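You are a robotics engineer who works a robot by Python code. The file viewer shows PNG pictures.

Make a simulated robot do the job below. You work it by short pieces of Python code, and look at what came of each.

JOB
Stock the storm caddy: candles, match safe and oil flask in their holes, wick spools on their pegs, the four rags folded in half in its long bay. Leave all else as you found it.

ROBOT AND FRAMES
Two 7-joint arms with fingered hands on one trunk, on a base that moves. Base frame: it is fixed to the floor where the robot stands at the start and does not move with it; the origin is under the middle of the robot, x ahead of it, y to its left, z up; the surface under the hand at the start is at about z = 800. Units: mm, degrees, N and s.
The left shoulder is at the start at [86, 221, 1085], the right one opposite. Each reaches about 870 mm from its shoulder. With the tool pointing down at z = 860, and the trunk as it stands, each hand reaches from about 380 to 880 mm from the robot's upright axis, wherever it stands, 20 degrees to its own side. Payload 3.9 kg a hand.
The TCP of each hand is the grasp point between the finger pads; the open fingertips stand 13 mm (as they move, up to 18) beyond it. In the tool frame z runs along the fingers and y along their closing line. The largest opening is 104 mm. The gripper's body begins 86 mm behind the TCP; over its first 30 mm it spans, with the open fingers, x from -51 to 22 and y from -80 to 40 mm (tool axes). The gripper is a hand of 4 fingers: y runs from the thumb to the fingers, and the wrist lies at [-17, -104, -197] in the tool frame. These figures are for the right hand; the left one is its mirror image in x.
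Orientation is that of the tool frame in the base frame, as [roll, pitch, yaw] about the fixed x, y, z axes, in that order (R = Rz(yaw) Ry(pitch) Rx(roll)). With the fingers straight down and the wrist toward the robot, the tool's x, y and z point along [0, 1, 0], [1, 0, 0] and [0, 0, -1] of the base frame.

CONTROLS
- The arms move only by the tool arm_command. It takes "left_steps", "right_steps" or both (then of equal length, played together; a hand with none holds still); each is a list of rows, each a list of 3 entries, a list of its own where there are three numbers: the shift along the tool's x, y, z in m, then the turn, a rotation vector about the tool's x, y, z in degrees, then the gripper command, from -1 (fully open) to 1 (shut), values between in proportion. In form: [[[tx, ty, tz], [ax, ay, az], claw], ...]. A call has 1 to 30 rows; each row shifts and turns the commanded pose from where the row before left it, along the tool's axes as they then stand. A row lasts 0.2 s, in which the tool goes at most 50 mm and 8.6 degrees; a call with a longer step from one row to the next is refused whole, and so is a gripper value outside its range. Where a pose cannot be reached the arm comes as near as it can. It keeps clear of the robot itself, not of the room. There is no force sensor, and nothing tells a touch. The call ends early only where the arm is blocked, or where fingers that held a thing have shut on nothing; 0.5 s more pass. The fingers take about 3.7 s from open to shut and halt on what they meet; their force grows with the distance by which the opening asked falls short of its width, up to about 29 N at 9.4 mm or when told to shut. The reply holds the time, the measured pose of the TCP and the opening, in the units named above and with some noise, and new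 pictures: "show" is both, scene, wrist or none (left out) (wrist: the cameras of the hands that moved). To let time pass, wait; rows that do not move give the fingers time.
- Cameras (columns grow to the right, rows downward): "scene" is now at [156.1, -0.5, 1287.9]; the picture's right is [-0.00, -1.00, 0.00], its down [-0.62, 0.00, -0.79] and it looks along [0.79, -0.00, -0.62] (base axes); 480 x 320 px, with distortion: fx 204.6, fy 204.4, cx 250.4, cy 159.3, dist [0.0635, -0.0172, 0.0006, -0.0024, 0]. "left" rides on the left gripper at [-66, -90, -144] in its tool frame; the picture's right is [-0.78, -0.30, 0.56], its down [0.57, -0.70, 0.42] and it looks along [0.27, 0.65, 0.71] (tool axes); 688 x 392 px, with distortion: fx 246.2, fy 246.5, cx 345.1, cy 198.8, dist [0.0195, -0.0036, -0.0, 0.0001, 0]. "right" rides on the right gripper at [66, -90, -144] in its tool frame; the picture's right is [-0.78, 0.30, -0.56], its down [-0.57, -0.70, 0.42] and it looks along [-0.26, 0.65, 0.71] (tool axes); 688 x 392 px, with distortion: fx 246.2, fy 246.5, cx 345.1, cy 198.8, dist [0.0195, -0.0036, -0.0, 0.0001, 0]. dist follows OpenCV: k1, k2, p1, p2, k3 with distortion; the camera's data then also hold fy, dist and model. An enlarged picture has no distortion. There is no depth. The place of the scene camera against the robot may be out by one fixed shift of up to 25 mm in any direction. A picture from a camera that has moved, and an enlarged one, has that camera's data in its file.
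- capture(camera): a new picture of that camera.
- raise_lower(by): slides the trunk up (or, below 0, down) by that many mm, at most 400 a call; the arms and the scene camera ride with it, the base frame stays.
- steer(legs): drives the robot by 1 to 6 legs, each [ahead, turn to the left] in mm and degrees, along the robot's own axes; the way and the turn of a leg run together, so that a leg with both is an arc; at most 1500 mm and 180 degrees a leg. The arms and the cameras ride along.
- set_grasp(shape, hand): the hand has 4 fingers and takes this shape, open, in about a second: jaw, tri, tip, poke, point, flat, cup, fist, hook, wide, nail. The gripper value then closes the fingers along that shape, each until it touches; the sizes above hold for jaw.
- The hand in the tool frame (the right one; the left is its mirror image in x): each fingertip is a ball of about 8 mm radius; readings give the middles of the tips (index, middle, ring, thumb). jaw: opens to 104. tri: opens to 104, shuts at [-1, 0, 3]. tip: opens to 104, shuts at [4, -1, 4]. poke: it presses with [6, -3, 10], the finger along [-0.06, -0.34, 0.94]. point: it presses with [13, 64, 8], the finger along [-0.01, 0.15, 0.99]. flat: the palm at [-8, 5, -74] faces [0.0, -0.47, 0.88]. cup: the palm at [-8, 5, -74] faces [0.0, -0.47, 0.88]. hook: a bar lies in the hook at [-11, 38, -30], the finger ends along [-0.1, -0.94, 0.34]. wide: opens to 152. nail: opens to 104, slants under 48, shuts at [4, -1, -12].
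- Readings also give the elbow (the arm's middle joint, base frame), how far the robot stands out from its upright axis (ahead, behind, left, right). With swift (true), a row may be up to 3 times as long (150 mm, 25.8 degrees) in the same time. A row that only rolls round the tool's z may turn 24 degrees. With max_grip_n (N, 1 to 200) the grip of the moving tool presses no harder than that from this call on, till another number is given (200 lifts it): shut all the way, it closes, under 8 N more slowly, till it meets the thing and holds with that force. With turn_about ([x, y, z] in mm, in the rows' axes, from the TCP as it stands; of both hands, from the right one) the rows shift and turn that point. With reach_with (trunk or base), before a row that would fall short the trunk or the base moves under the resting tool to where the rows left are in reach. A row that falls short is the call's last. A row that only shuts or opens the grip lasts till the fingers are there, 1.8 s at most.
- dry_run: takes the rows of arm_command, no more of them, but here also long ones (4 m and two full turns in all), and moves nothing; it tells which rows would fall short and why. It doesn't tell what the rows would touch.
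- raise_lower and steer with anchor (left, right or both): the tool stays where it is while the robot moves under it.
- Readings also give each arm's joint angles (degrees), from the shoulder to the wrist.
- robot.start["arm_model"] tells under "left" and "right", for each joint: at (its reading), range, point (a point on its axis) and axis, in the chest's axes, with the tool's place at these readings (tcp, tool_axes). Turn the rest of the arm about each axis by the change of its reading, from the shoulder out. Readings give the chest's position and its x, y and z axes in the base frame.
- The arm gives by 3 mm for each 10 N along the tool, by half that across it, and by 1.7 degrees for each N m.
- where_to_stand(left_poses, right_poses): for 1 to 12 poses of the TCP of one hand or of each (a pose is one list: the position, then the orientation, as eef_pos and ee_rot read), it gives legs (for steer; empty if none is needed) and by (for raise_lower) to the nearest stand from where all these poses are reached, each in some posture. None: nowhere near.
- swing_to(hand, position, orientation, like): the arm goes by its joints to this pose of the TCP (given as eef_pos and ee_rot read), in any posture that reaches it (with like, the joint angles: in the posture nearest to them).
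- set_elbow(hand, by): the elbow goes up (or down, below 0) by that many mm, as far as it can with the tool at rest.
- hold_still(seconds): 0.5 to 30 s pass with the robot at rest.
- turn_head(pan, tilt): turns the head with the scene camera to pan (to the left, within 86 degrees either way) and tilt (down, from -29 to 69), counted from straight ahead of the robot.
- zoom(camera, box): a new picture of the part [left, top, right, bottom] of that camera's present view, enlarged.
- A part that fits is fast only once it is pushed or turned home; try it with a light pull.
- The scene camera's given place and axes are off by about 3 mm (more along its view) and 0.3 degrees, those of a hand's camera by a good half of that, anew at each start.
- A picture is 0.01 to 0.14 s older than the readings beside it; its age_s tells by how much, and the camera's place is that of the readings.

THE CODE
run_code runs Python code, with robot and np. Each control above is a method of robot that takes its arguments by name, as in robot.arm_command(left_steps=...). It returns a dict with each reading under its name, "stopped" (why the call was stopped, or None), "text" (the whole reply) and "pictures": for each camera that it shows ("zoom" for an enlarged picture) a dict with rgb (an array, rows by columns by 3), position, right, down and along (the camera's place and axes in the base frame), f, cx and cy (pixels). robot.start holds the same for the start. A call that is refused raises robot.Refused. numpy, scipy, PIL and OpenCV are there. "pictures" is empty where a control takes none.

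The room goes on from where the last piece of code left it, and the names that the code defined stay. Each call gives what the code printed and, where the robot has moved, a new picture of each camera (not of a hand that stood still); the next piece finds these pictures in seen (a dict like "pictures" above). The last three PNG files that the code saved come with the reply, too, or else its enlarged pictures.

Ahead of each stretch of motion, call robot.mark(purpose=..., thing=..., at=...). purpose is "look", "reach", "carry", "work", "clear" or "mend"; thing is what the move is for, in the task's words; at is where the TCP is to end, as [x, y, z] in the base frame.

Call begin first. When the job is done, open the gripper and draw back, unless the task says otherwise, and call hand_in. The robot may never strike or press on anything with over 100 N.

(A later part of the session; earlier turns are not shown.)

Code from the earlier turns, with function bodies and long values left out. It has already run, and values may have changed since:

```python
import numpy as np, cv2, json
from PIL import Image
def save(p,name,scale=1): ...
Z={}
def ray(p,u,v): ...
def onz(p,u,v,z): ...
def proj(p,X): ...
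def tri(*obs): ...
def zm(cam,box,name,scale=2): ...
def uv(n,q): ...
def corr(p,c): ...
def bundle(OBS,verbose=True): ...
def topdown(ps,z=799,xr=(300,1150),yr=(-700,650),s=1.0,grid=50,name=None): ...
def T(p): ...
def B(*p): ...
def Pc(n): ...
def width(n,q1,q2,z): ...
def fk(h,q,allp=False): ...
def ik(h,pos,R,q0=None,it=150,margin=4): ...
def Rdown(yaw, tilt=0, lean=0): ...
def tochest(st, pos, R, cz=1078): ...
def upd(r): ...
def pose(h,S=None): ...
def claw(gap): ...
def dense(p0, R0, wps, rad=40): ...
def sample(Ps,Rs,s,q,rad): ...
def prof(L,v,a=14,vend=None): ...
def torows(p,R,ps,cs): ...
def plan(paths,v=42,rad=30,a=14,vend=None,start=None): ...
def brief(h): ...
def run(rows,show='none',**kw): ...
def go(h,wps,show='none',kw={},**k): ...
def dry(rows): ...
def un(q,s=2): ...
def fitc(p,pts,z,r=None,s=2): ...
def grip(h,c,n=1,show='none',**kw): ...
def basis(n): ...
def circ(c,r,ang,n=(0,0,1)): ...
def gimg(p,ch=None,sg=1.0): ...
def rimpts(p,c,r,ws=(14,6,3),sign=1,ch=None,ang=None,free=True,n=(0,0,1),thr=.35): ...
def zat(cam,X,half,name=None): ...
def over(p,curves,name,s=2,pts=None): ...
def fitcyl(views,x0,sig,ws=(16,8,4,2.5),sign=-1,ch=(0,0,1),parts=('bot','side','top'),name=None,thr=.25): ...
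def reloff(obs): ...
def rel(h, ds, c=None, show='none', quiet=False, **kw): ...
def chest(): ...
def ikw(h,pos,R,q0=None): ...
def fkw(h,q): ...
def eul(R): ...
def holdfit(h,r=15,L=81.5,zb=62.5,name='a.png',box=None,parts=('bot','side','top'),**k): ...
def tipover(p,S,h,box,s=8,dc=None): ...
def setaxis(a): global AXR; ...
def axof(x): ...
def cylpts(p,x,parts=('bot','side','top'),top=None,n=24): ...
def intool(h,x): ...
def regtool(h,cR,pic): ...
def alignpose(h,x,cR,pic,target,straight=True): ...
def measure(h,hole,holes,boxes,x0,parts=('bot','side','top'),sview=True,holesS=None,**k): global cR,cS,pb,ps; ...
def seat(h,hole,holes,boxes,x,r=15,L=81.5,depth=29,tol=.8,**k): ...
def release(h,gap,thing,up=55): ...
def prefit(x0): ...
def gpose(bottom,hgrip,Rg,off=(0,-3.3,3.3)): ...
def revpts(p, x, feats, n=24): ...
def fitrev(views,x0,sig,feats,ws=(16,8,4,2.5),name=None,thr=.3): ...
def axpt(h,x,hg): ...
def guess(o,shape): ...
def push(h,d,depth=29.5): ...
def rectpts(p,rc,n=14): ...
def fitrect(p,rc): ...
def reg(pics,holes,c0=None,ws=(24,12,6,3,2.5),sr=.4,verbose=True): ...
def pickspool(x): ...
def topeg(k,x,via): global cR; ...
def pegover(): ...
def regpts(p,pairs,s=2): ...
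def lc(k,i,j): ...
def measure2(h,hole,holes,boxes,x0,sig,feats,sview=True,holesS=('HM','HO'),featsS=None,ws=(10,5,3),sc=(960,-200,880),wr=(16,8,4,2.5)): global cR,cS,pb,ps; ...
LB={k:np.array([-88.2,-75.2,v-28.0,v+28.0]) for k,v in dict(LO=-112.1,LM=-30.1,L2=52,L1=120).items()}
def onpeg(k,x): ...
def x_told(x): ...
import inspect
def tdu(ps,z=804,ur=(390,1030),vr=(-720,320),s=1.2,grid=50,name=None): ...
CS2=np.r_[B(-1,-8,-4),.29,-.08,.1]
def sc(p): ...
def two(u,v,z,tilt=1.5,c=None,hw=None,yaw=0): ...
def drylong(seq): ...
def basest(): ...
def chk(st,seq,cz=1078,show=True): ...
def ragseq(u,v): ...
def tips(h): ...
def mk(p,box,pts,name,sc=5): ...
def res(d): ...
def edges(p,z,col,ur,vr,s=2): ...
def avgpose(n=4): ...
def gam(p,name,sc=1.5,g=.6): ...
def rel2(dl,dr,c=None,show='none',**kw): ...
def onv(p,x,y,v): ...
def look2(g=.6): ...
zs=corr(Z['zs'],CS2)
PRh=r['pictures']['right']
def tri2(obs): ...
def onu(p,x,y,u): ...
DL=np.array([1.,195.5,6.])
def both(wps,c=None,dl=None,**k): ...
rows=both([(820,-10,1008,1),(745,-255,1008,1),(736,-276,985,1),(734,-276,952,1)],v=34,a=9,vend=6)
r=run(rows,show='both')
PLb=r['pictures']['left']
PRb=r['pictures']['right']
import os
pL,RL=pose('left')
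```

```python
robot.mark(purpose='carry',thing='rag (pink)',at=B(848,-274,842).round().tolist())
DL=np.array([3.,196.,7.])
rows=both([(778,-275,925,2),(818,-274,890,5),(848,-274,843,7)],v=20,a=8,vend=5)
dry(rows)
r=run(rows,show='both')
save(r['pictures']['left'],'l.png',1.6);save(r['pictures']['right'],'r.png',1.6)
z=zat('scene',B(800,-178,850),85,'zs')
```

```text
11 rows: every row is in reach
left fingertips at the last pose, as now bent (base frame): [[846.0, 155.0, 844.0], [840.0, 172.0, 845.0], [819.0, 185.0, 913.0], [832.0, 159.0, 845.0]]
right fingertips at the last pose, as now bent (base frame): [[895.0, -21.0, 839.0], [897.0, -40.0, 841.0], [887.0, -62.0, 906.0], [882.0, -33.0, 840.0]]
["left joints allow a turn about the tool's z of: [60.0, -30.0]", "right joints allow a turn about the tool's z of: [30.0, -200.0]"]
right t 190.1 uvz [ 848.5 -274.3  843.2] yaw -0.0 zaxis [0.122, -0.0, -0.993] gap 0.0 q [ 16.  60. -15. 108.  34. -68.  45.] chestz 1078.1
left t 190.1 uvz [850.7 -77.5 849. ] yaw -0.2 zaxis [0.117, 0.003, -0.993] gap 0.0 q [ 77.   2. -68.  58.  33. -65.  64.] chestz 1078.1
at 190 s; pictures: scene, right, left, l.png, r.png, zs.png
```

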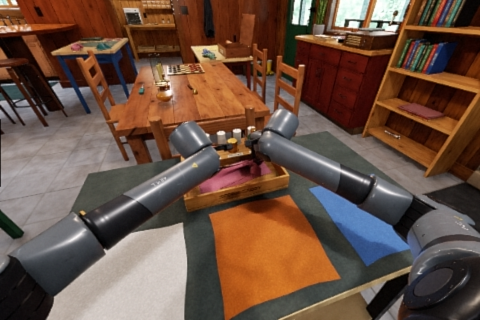

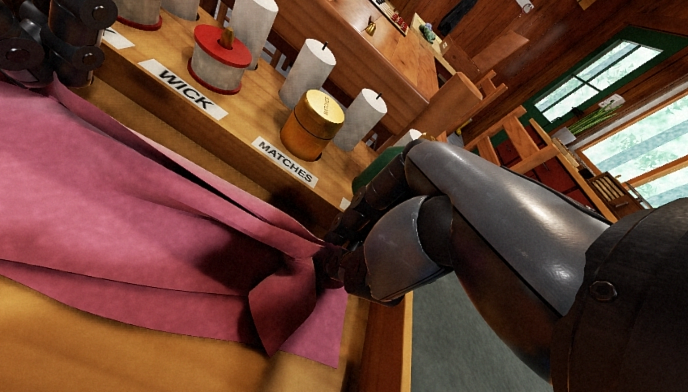

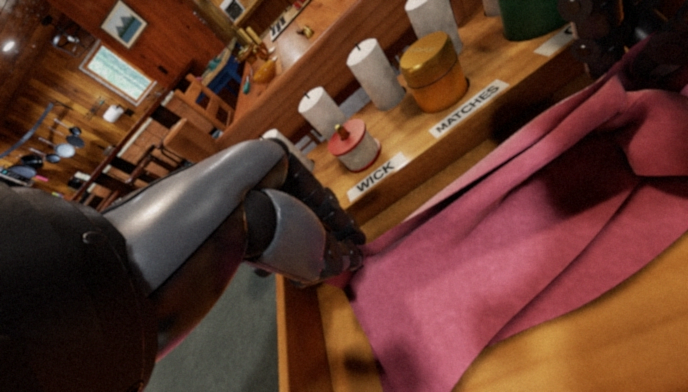

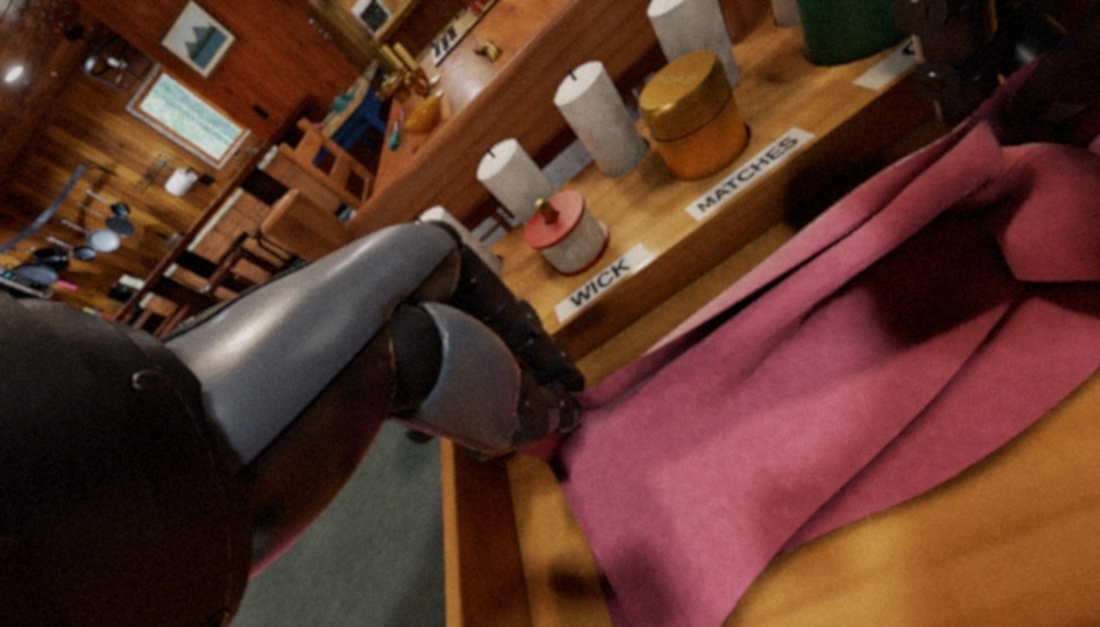

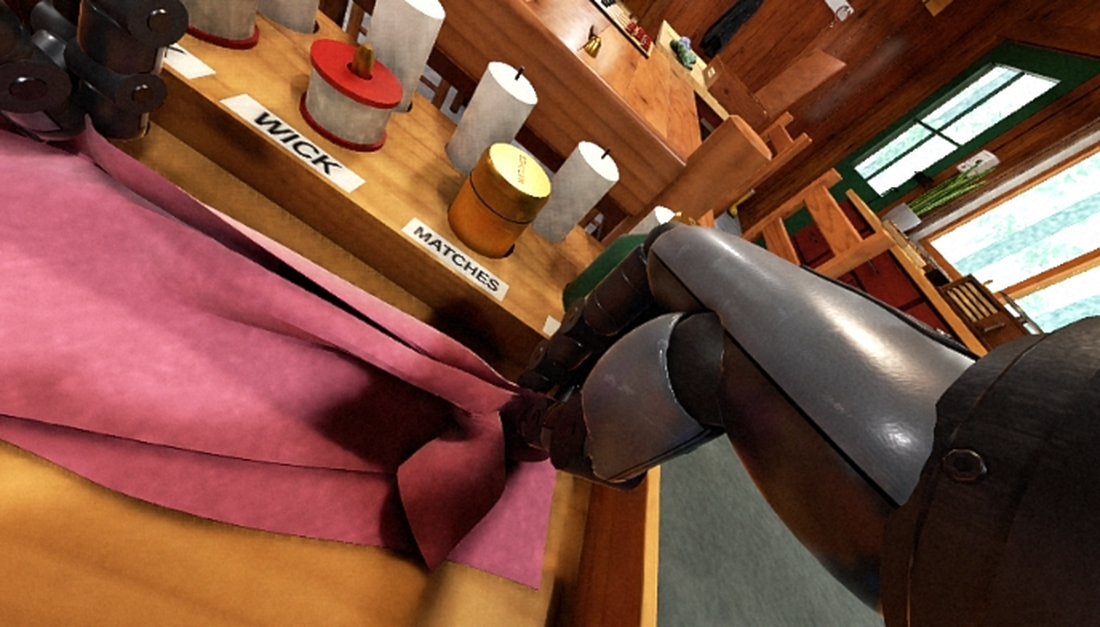

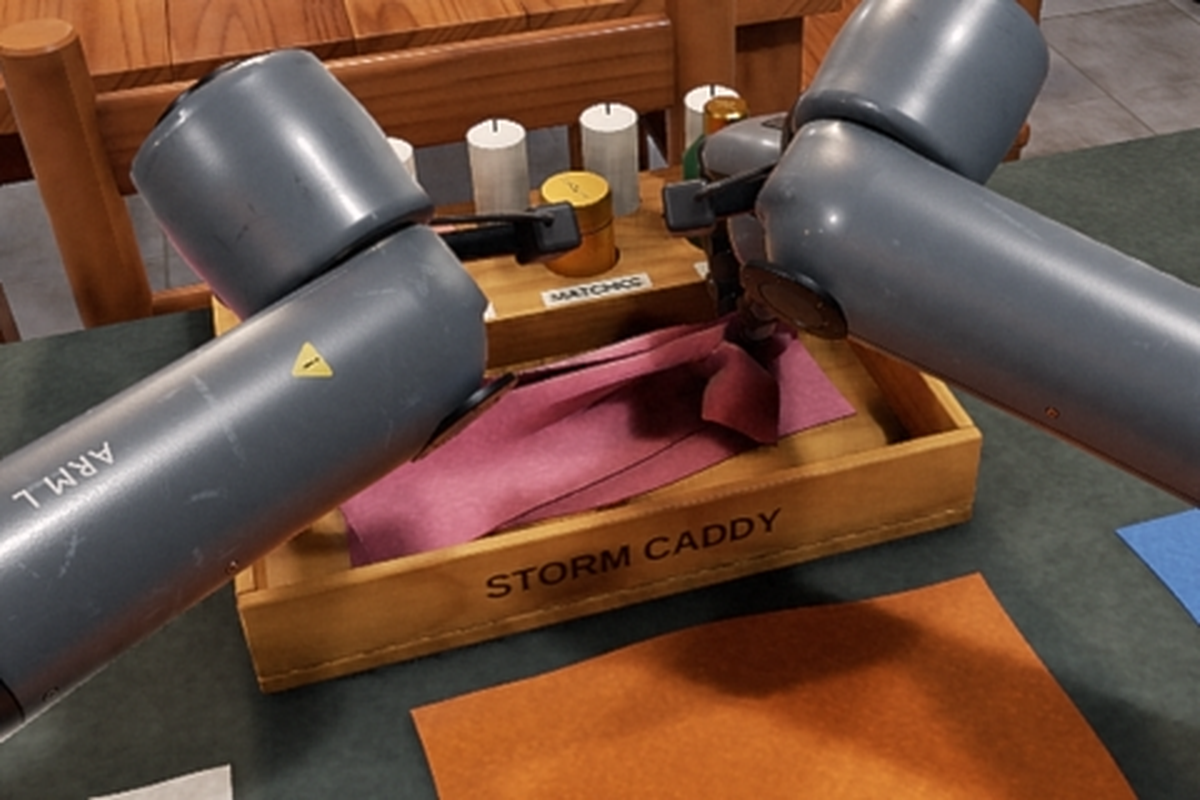

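```python
robot.mark(purpose='clear',thing='rag (pink)',at=B(835,-274,925).round().tolist())
c=claw(30)
r=rel2([(0,0,0)],[(0,0,0)],c=c)
rows=both([(846,-274,870,6),(828,-272,930,3)],c=c,v=22,a=7)
r=run(rows,show='both')
save(r['pictures']['left'],'l.png',1.6);save(r['pictures']['right'],'r.png',1.6)
z=zat('scene',B(800,-178,840),70,'zs')
```

```text
["left joints allow a turn about the tool's z of: [60.0, -30.0]", "right joints allow a turn about the tool's z of: [30.0, -200.0]"]
left t 191.2 uvz [851.  -77.5 848.7] yaw -0.2 zaxis [0.117, 0.003, -0.993] gap 31.0 q [ 77.   2. -68.  57.  33. -65.  64.] chestz 1078.1
right t 191.2 uvz [ 848.4 -274.6  843.1] yaw 0.0 zaxis [0.122, -0.002, -0.993] gap 31.2 q [ 16.  60. -15. 108.  34. -68.  45.] chestz 1078.1
["left joints allow a turn about the tool's z of: [70.0, -30.0]", "right joints allow a turn about the tool's z of: [30.0, -140.0]"]
right t 193.1 uvz [ 828.1 -271.5  930.2] yaw -0.2 zaxis [0.049, -0.0, -0.999] gap 31.2 q [ 23.  64.  -9. 112.  46. -83.  43.] chestz 1077.5
left t 193.1 uvz [830.8 -75.6 936.9] yaw 0.1 zaxis [0.058, -0.003, -0.998] gap 31.2 q [ 84.   6. -61.  65.  41. -76.  60.] chestz 1077.5
at 193 s; pictures: scene, right, left, l.png, r.png, zs.png
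```

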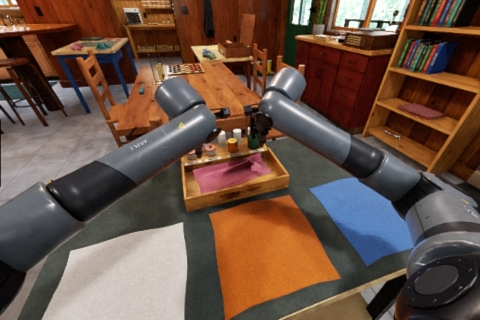

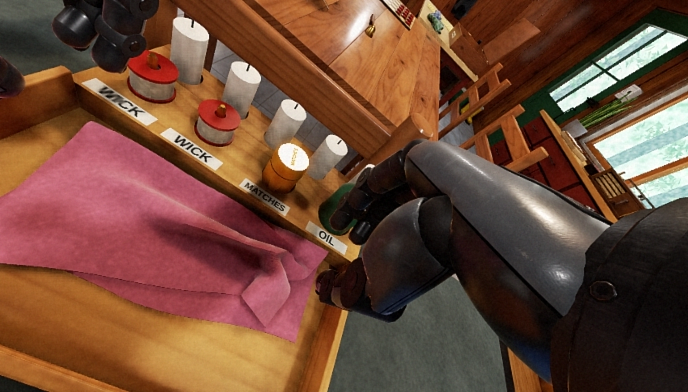

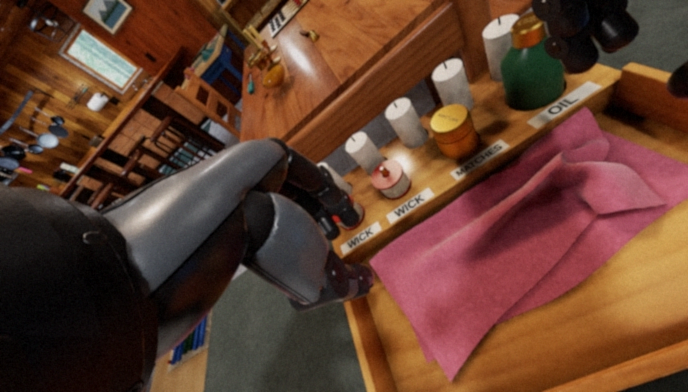

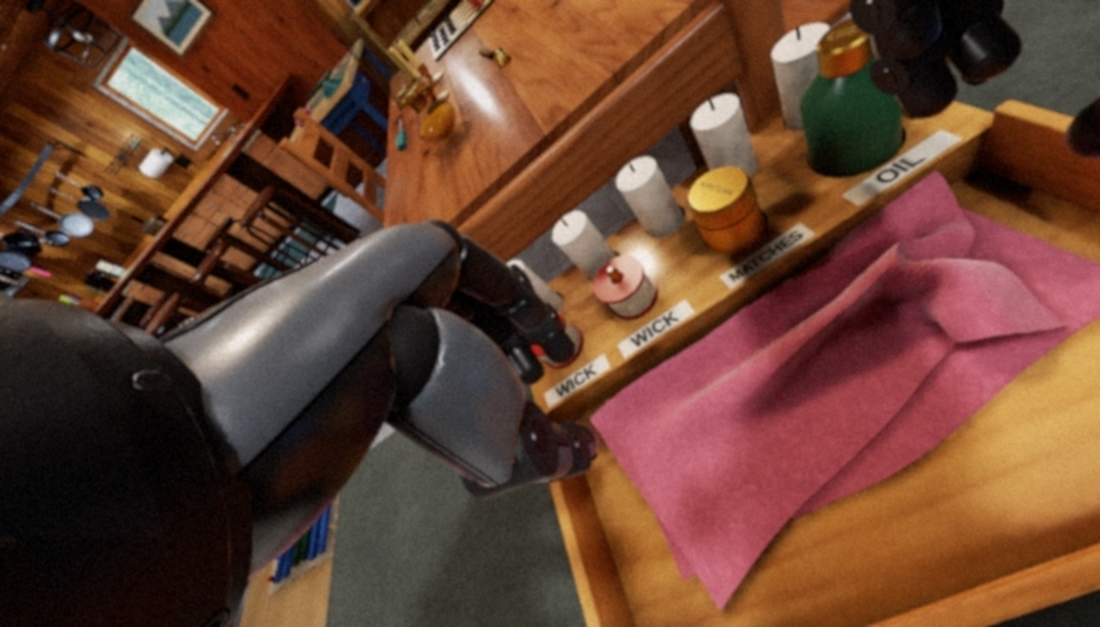

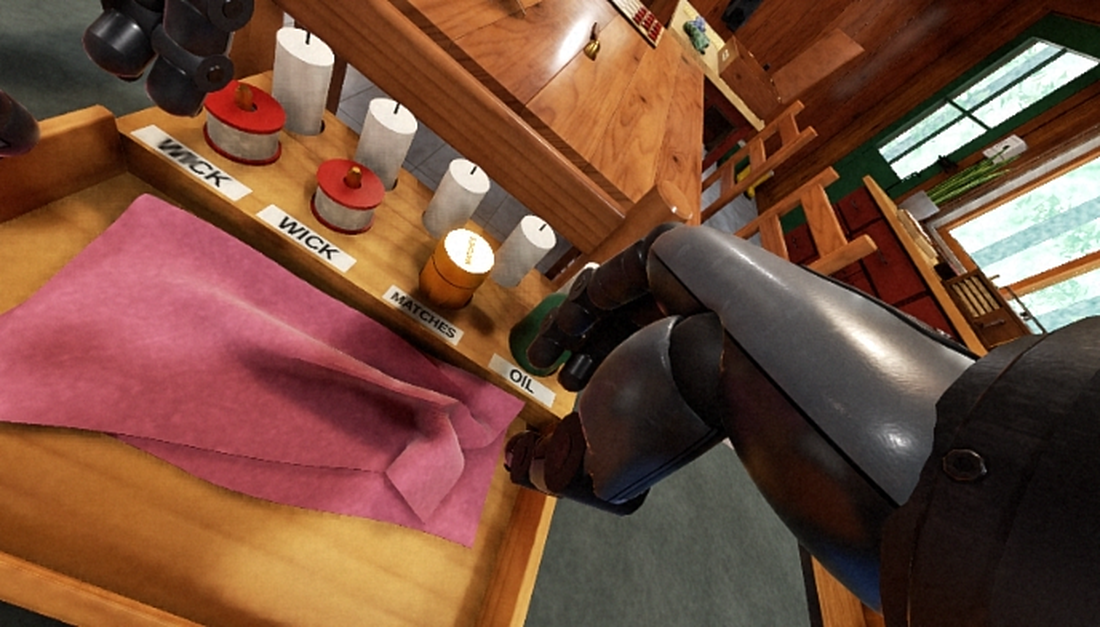

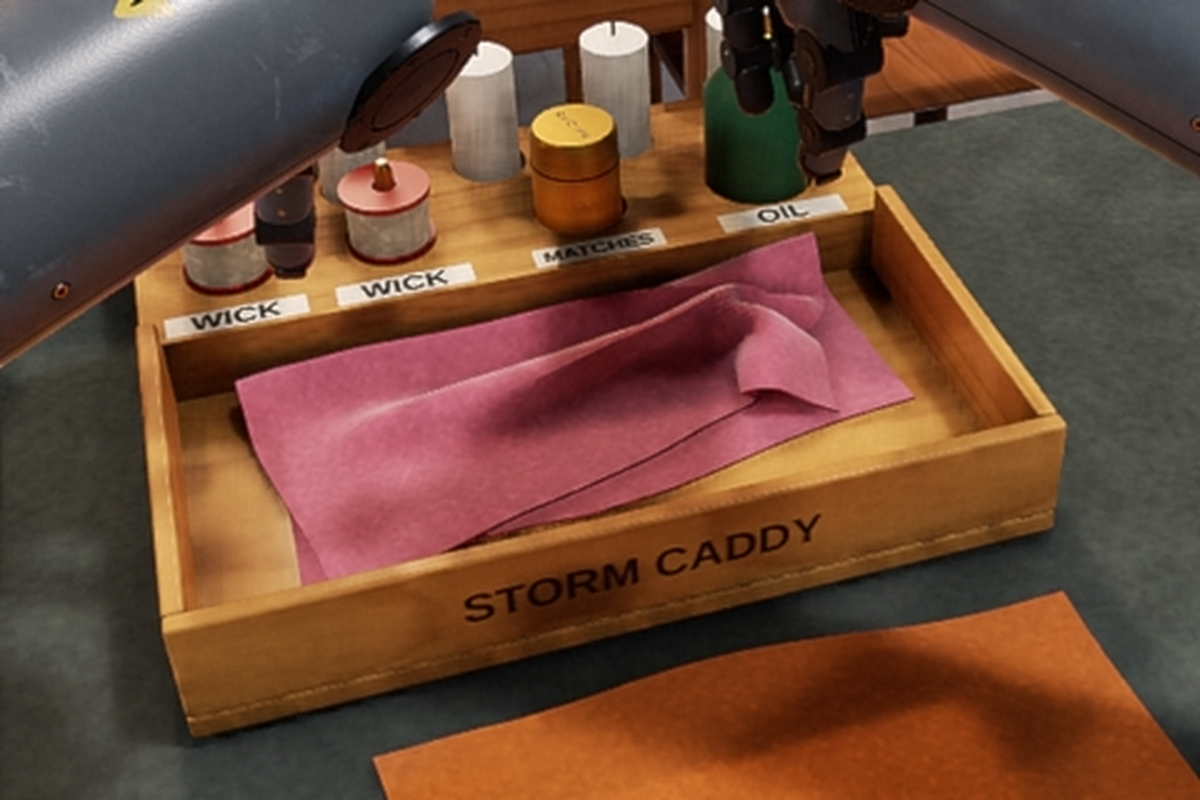

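```python
PLb=robot.capture(camera='left')['pictures']['left'];PRb=robot.capture(camera='right')['pictures']['right']
zr=zat('right',B(815,-265,830),80,'zr');zl=zat('left',B(815,-265,837),80,'zl')
tdu([PRb],z=818,ur=(700,920),vr=(-350,-10),s=3,grid=20,name='td_r.png');
```

```text
at 193 s; pictures: zr.png, zl.png, td_r.png
```

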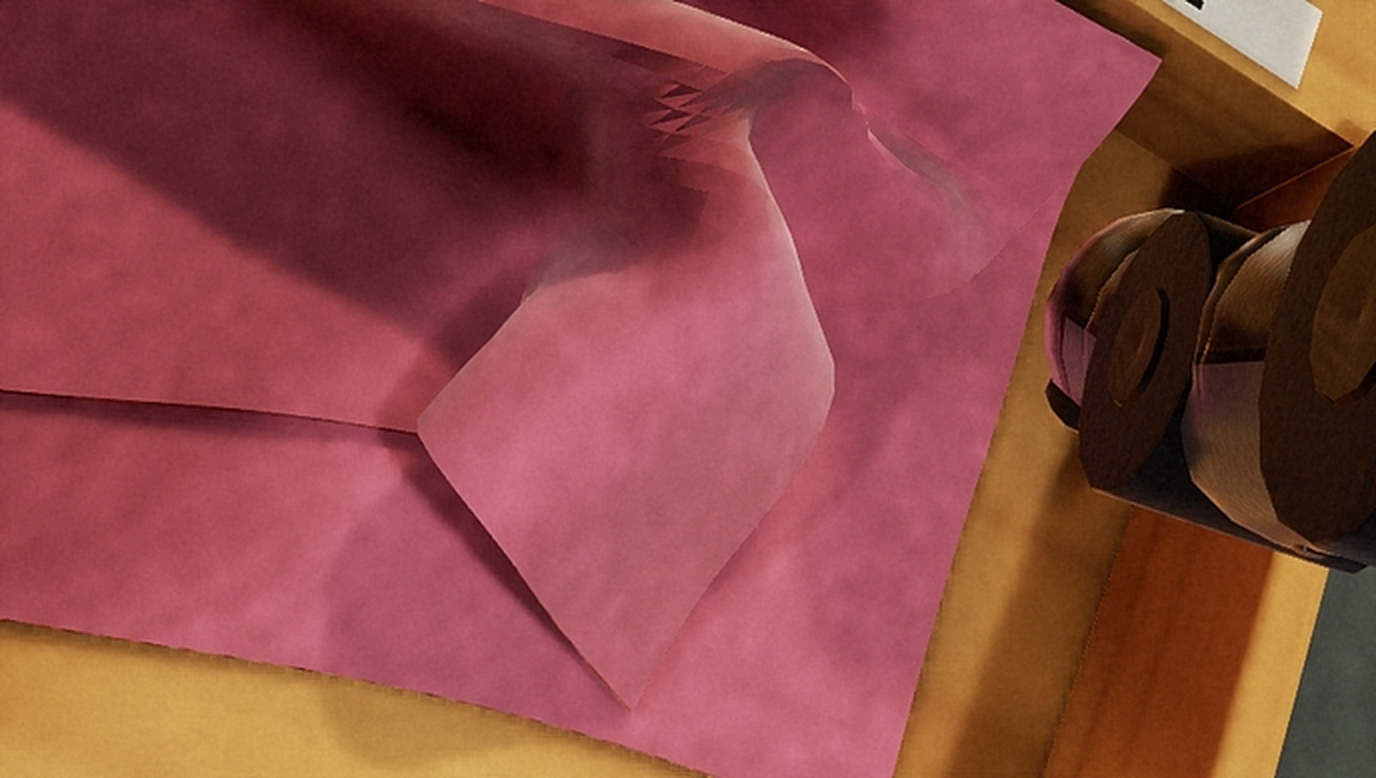

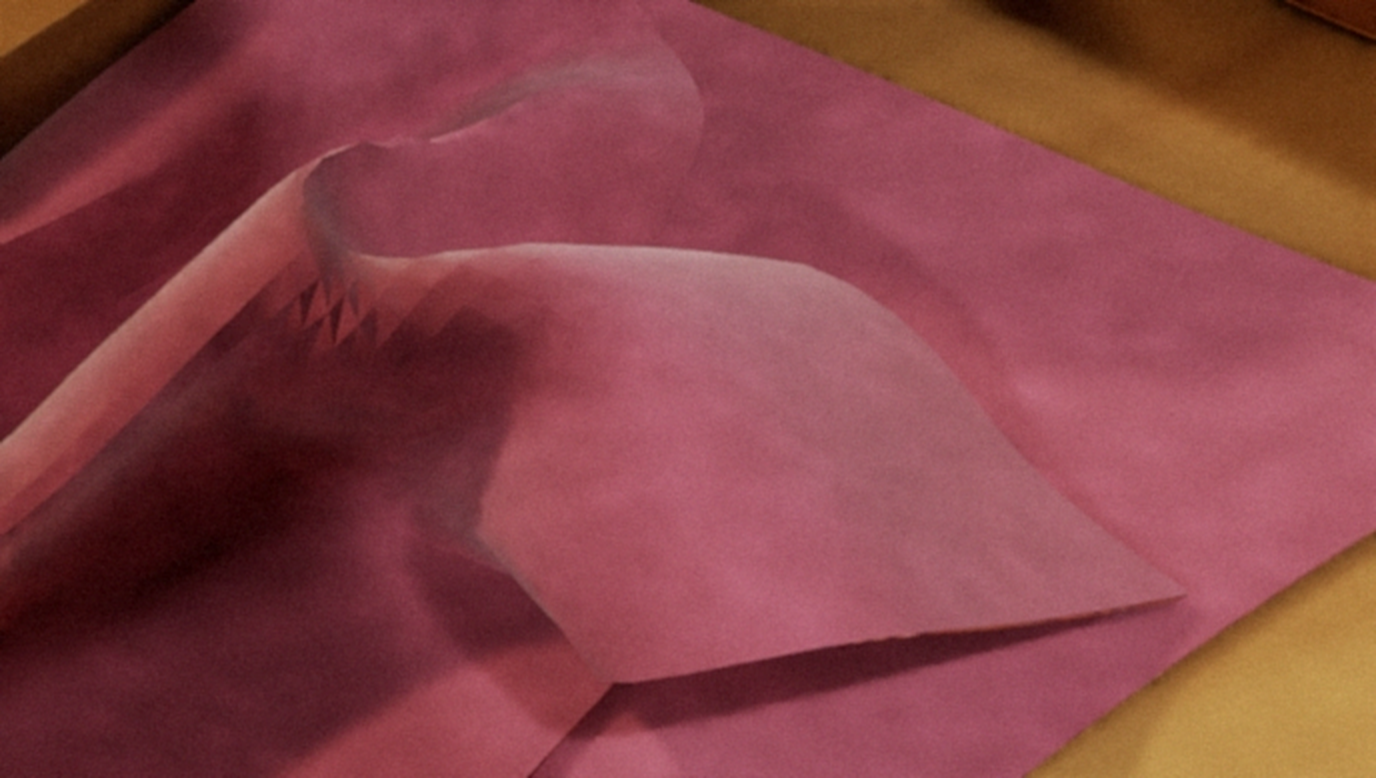

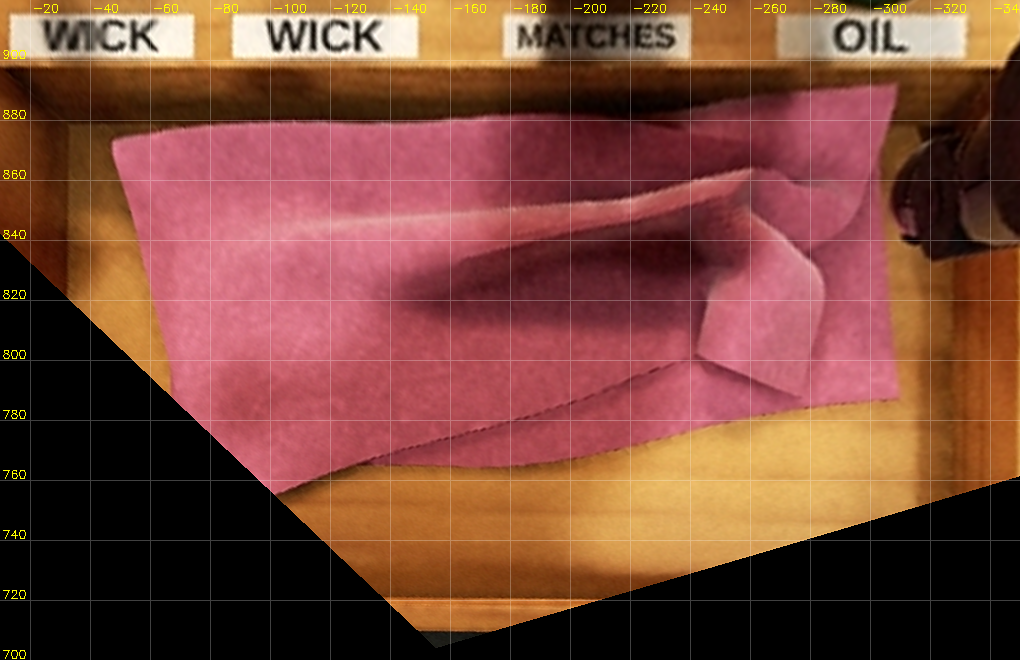

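```python
zs=corr(Z['zs'],CS2)
zl2=dict(zl);zl2['position']=np.array(zl['position'])-B(3,7,7)
for nm,a,b,c in[('tip',(632,708),(1185,595),(838,410)),('near-left',(418,425),(615,682),(745,393)),('shoulder',(833,370),(815,268),(820,345)),('peak',(810,55),(350,148),(735,285)),('crease',(545,275),(480,530),(738,352)),('valley edge',(985,265),(700,110),(822,315))]:
    print(nm,tri2([(zr,a[0]/2,a[1]/2),(zl2,b[0]/2,b[1]/2)]),tri2([(zr,a[0]/2,a[1]/2),(zs,c[0]/2.5,c[1]/2.5)]))
print('fold r',tri2([(zr,1160/2,60/2),(zs,813/2.5,233/2.5)]))
print('low corner',tri2([(PRb,472/1.6,547/1.6),(zs,913/2.5,398/2.5)]))
PLc=dict(PLb);PLc['position']=np.array(PLb['position'])-B(3,7,7)
print('left top corner',T(onz(PLc,722/1.6,608/1.6,820)),'left low corner',T(onz(PLc,684/1.6,578/1.6,817)),'fold l',tri2([(PLc,592/1.6,418/1.6),(PRb,147/1.6,193/1.6)]))
```

```text
tip (array([ 791.9, -281.9,  805.8]), [1.6, 1.6]) (array([ 787.6, -278.4,  817.6]), [0.1, 0.1])
near-left (array([ 803.4, -242.7,  819.9]), [1.4, 1.4]) (array([ 800. , -242.6,  825.9]), [0.8, 0.8])
shoulder (array([ 828.8, -283. ,  819.6]), [0.1, 0.1]) (array([ 829.8, -285.2,  816.9]), [1.3, 1.3])
peak (array([ 848.7, -256.2,  847.7]), [0.6, 0.6]) (array([ 852.6, -257.5,  839.1]), [0.6, 0.6])
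crease (array([ 822.7, -246.8,  819. ]), [0.2, 0.2]) (array([ 817.1, -245.4,  833.1]), [0.9, 0.9])
valley edge (array([ 860. , -304.1,  796.7]), [1.1, 1.1]) (array([ 853.2, -297.3,  813.7]), [0.9, 0.9])
fold r (array([ 878.4, -301. ,  838.9]), [0.0, 0.0])
low corner (array([ 788.7, -311.4,  814.2]), [0.1, 0.1])
left top corner [747.9 -79.4 820. ] left low corner [765.4 -66.5 817. ] fold l (array([866. , -56.9, 832.8]), [0.7, 0.7])
at 193 s; pictures: none, as the robot has not moved
```

```python
def marg(st,seq,cz=1078):
    out=[]
    for h in('left','right'):
        q=np.array([40,40,-30,120,45,-85,55.]);mx=0;q4=[];q6=[]
        for w in seq:
            p,R=tochest(st,w[h][0],w[h][1],cz);q,e=ik(h,p,R,q0=q,margin=2);mx=max(mx,e);q4.append(q[3]);q6.append(q[5])
        out.append(f'{h} e{mx:.0f} q4 {min(q4):.0f}..{max(q4):.0f} q6 {min(q6):.0f}')
    return ' | '.join(out)
def ragseq(u,v): return [two(u,v,880),two(u,v,812),two(u+5,v,930),two(u+40,v,995)]
bay=[two(736,-178,1000,1),two(736,-178,950,1),two(845,-178,850,8)]
b0=np.array(basest());hd=np.array([np.cos(np.radians(14)),np.sin(np.radians(14))])
for back in(0,30,45,60):
    p=b0[:2]-back*hd
    print('back',back,p.round())
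    print('  white',marg((p[0],p[1],14),ragseq(565,124)));print('  bay14',marg((p[0],p[1],14),bay))
    for h in(-16,-24):
        print('  orange',h,marg((p[0],p[1],h),ragseq(563,-197)),'  bay',marg((p[0],p[1],h),bay))
    for h in(-16,-24,-32,-40):
        print('  blue',h,marg((p[0],p[1],h),ragseq(563,-517)))
```

```text
back 0 [150. -42.]
  white left e0 q4 135..142 q6 -113 | right e10 q4 139..142 q6 -113
  bay14 left e0 q4 61..90 q6 -97 | right e0 q4 109..130 q6 -100
  orange -16 left e23 q4 142..142 q6 -113 | right e0 q4 134..142 q6 -113   bay left e0 q4 99..120 q6 -113 | right e0 q4 80..107 q6 -93
  orange -24 left e40 q4 133..136 q6 -113 | right e0 q4 129..138 q6 -99   bay left e0 q4 108..128 q6 -113 | right e0 q4 69..99 q6 -89
  blue -16 left e0 q4 63..70 q6 -111 | right e0 q4 100..109 q6 -81
  blue -24 left e0 q4 77..82 q6 -113 | right e0 q4 95..104 q6 -83
  blue -32 left e0 q4 89..94 q6 -113 | right e0 q4 88..98 q6 -82
  blue -40 left e0 q4 99..103 q6 -113 | right e0 q4 78..90 q6 -80
back 30 [121. -49.]
  white left e0 q4 130..139 q6 -98 | right e0 q4 133..139 q6 -113
  bay14 left e0 q4 48..84 q6 -94 | right e0 q4 103..125 q6 -97
  orange -16 left e11 q4 139..142 q6 -113 | right e0 q4 130..138 q6 -100   bay left e0 q4 93..115 q6 -110 | right e0 q4 70..100 q6 -90
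  orange -24 left e34 q4 130..142 q6 -113 | right e0 q4 123..132 q6 -98   bay left e0 q4 101..122 q6 -113 | right e0 q4 56..91 q6 -86
  blue -16 left e0 q4 62..69 q6 -108 | right e0 q4 97..106 q6 -82
  blue -24 left e0 q4 75..81 q6 -113 | right e0 q4 90..100 q6 -82
  blue -32 left e0 q4 88..93 q6 -113 | right e0 q4 82..93 q6 -81
  blue -40 left e0 q4 98..103 q6 -113 | right e0 q4 72..85 q6 -78
back 45 [106. -53.]
  white left e0 q4 127..136 q6 -97 | right e0 q4 130..136 q6 -113
  bay14 left e0 q4 40..80 q6 -91 | right e0 q4 99..122 q6 -97
  orange -16 left e4 q4 137..142 q6 -113 | right e0 q4 127..136 q6 -99   bay left e0 q4 90..113 q6 -108 | right e0 q4 64..96 q6 -89
  orange -24 left e30 q4 142..142 q6 -113 | right e0 q4 120..129 q6 -97   bay left e0 q4 98..120 q6 -111 | right e0 q4 48..86 q6 -85
  blue -16 left e0 q4 61..69 q6 -107 | right e0 q4 94..104 q6 -82
  blue -24 left e0 q4 73..79 q6 -113 | right e0 q4 88..98 q6 -82
  blue -32 left e0 q4 87..92 q6 -113 | right e0 q4 79..91 q6 -80
  blue -40 left e0 q4 97..102 q6 -113 | right e0 q4 68..82 q6 -77
back 60 [ 92. -56.]
  white left e0 q4 124..133 q6 -95 | right e0 q4 127..133 q6 -113
  bay14 left e0 q4 27..76 q6 -89 | right e0 q4 95..119 q6 -96
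  orange -16 left e0 q4 134..141 q6 -113 | right e0 q4 124..133 q6 -98   bay left e0 q4 86..110 q6 -106 | right e0 q4 58..91 q6 -87
  orange -24 left e22 q4 141..142 q6 -113 | right e0 q4 116..126 q6 -96   bay left e0 q4 95..117 q6 -109 | right e0 q4 37..81 q6 -83
  blue -16 left e0 q4 60..68 q6 -106 | right e0 q4 92..102 q6 -82
  blue -24 left e0 q4 72..78 q6 -112 | right e0 q4 85..96 q6 -81
  blue -32 left e0 q4 85..91 q6 -113 | right e0 q4 76..88 q6 -79
  blue -40 left e0 q4 96..101 q6 -113 | right e0 q4 64..79 q6 -76
at 193 s; pictures: none, as the robot has not moved
```

```python
robot.mark(purpose='reach',thing='rag (white)',at=(pose('left')[0]-B(39,10,0)).round().tolist())
r=upd(robot.steer(legs=[[-40,0]]));print(r['stopped'],basest());brief('left');brief('right')
robot.mark(purpose='mend',thing='rag (pink), rumpled corner',at=B(810,-212,850).round().tolist())
rows=plan({'left':[(B(700,80,950),Rdown(0,0),claw(60)),(B(572,224,880),Rdown(0,0),claw(60))],
           'right':[(B(800,-250,905),Rdown(0,0),1),(B(810,-212,852),Rdown(0,0),1)]},v=40,a=12)
dry(rows)
r=run(rows,show='both',max_grip_n=8)
PRb=r['pictures']['right']
tdu([PRb],z=818,ur=(700,920),vr=(-350,-10),s=3,grid=20,name='td_r.png');save(PRb,'r.png',1.6)
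z=zat('scene',B(800,-178,840),70,'zs')
```

```text
None (np.float64(111.40701408487824), np.float64(-49.73456758323875), 14.0)
left t 194.5 uvz [793.9 -84.6 935.8] yaw 0.1 zaxis [0.052, 0.0, -0.999] gap 31.2 q [ 84.   5. -61.  64.  41. -76.  60.] chestz 1077.5
right t 194.5 uvz [ 791.7 -280.4  928.9] yaw -0.1 zaxis [0.049, -0.0, -0.999] gap 31.2 q [ 23.  64.  -9. 112.  46. -83.  43.] chestz 1077.5
13 rows: every row is in reach
left fingertips at the last pose, as now bent (base frame): [[512.0, 371.0, 877.0], [506.0, 390.0, 877.0], [472.0, 400.0, 935.0], [464.0, 366.0, 878.0]]
right fingertips at the last pose, as now bent (base frame): [[856.0, 34.0, 849.0], [861.0, 15.0, 849.0], [838.0, -11.0, 907.0], [813.0, 13.0, 850.0]]
["left joints allow a turn about the tool's z of: [230.0, -110.0]", "right joints allow a turn about the tool's z of: [60.0, -130.0]"]
left t 197.6 uvz [571.6 224.2 880.6] yaw -0.0 zaxis [0.002, -0.0, -1.0] gap 59.5 q [ 32.  67. -35. 136.  47. -78.  53.] chestz 1076.6
right t 197.6 uvz [ 809.7 -212.3  852.9] yaw -0.2 zaxis [0.007, 0.002, -1.0] gap 0.0 q [ 30.  55. -23. 105.  36. -80.  49.] chestz 1076.6
at 198 s; pictures: scene, right, left, td_r.png, r.png, zs.png
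```

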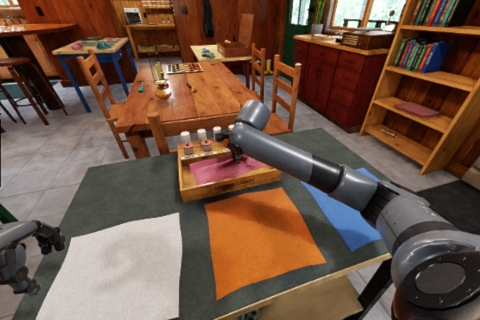

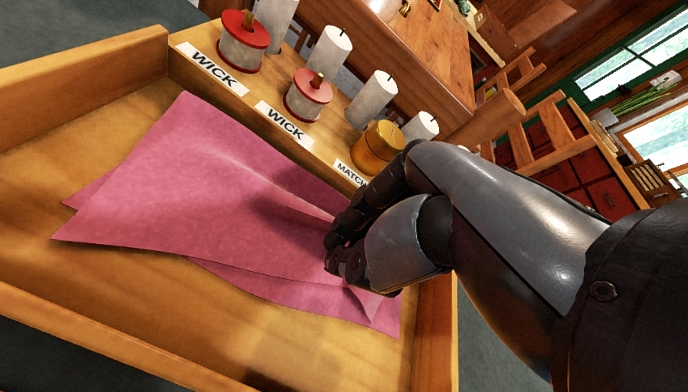

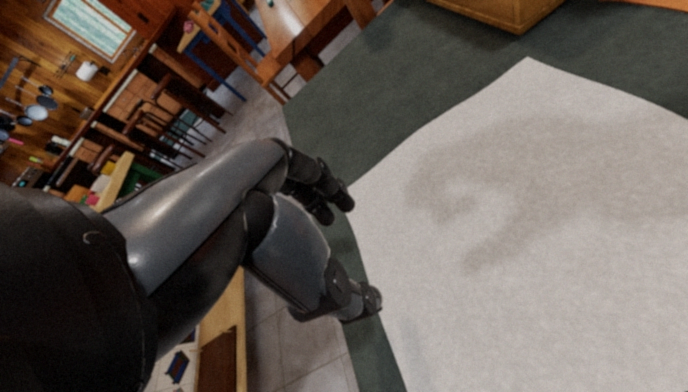

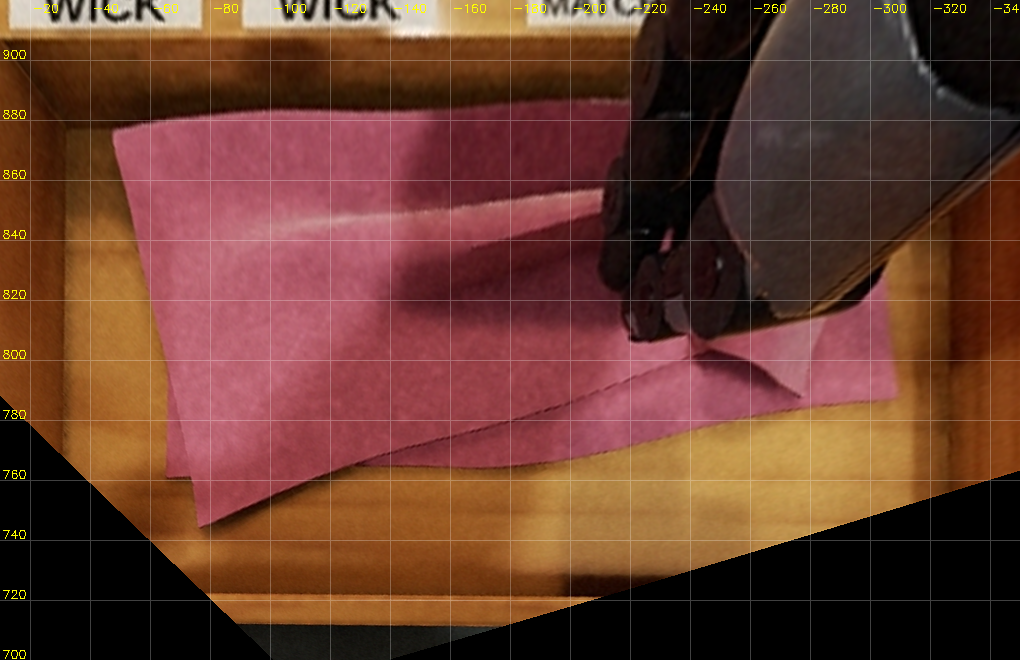

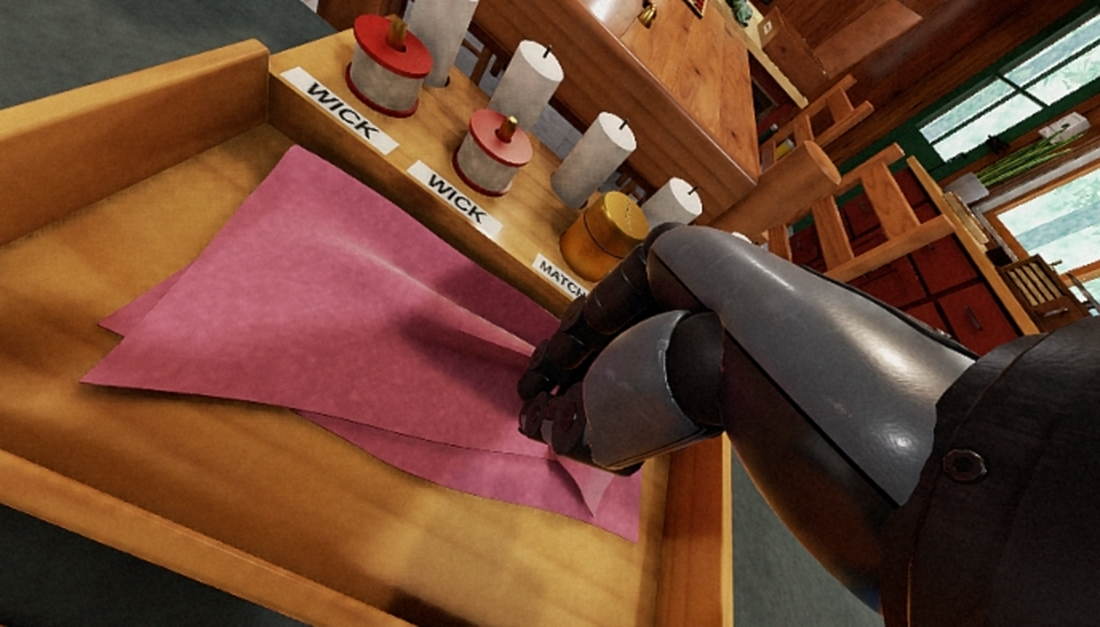

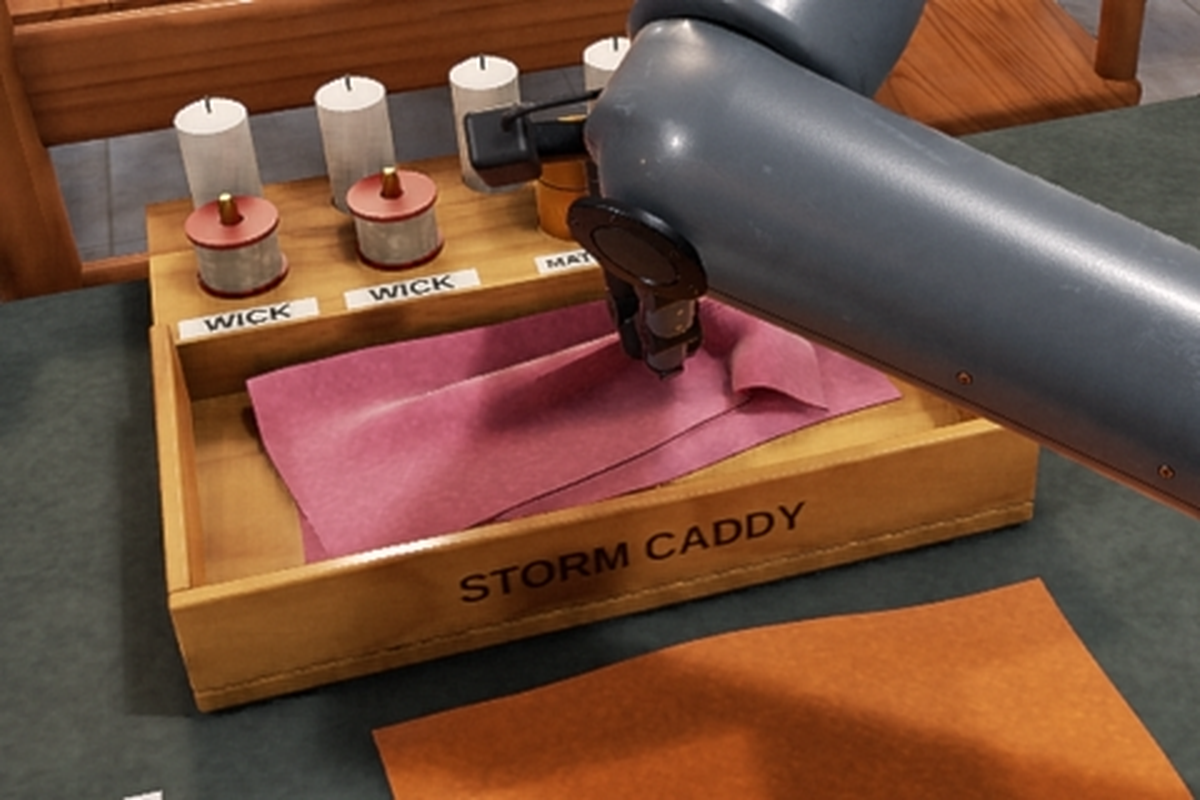

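```python
robot.mark(purpose='mend',thing='rag (pink), rumpled corner',at=B(790,-276,832).round().tolist())
r=go('right',[(B(811,-214,832),Rdown(0,0)),(B(800,-250,831.5),Rdown(0,0)),(B(790,-276,832),Rdown(0,0)),(B(786,-280,865),Rdown(0,0))],v=12,a=7,rad=6,show='both')
PRb=r['pictures']['right']
tdu([PRb],z=818,ur=(700,920),vr=(-350,-10),s=3,grid=20,name='td_r.png');save(PRb,'r.png',1.6)
z=zat('scene',B(800,-178,840),70,'zs')
```

```text
["right joints allow a turn about the tool's z of: [130.0, -140.0]"]
right t 200.5 uvz [ 785.8 -279.3  865.4] yaw 0.4 zaxis [-0.005, -0.004, -1.0] gap 0.0 q [ 19.  63. -13. 110.  43. -78.  44.] chestz 1077.7
at 200 s; pictures: scene, right, td_r.png, r.png, zs.png
```

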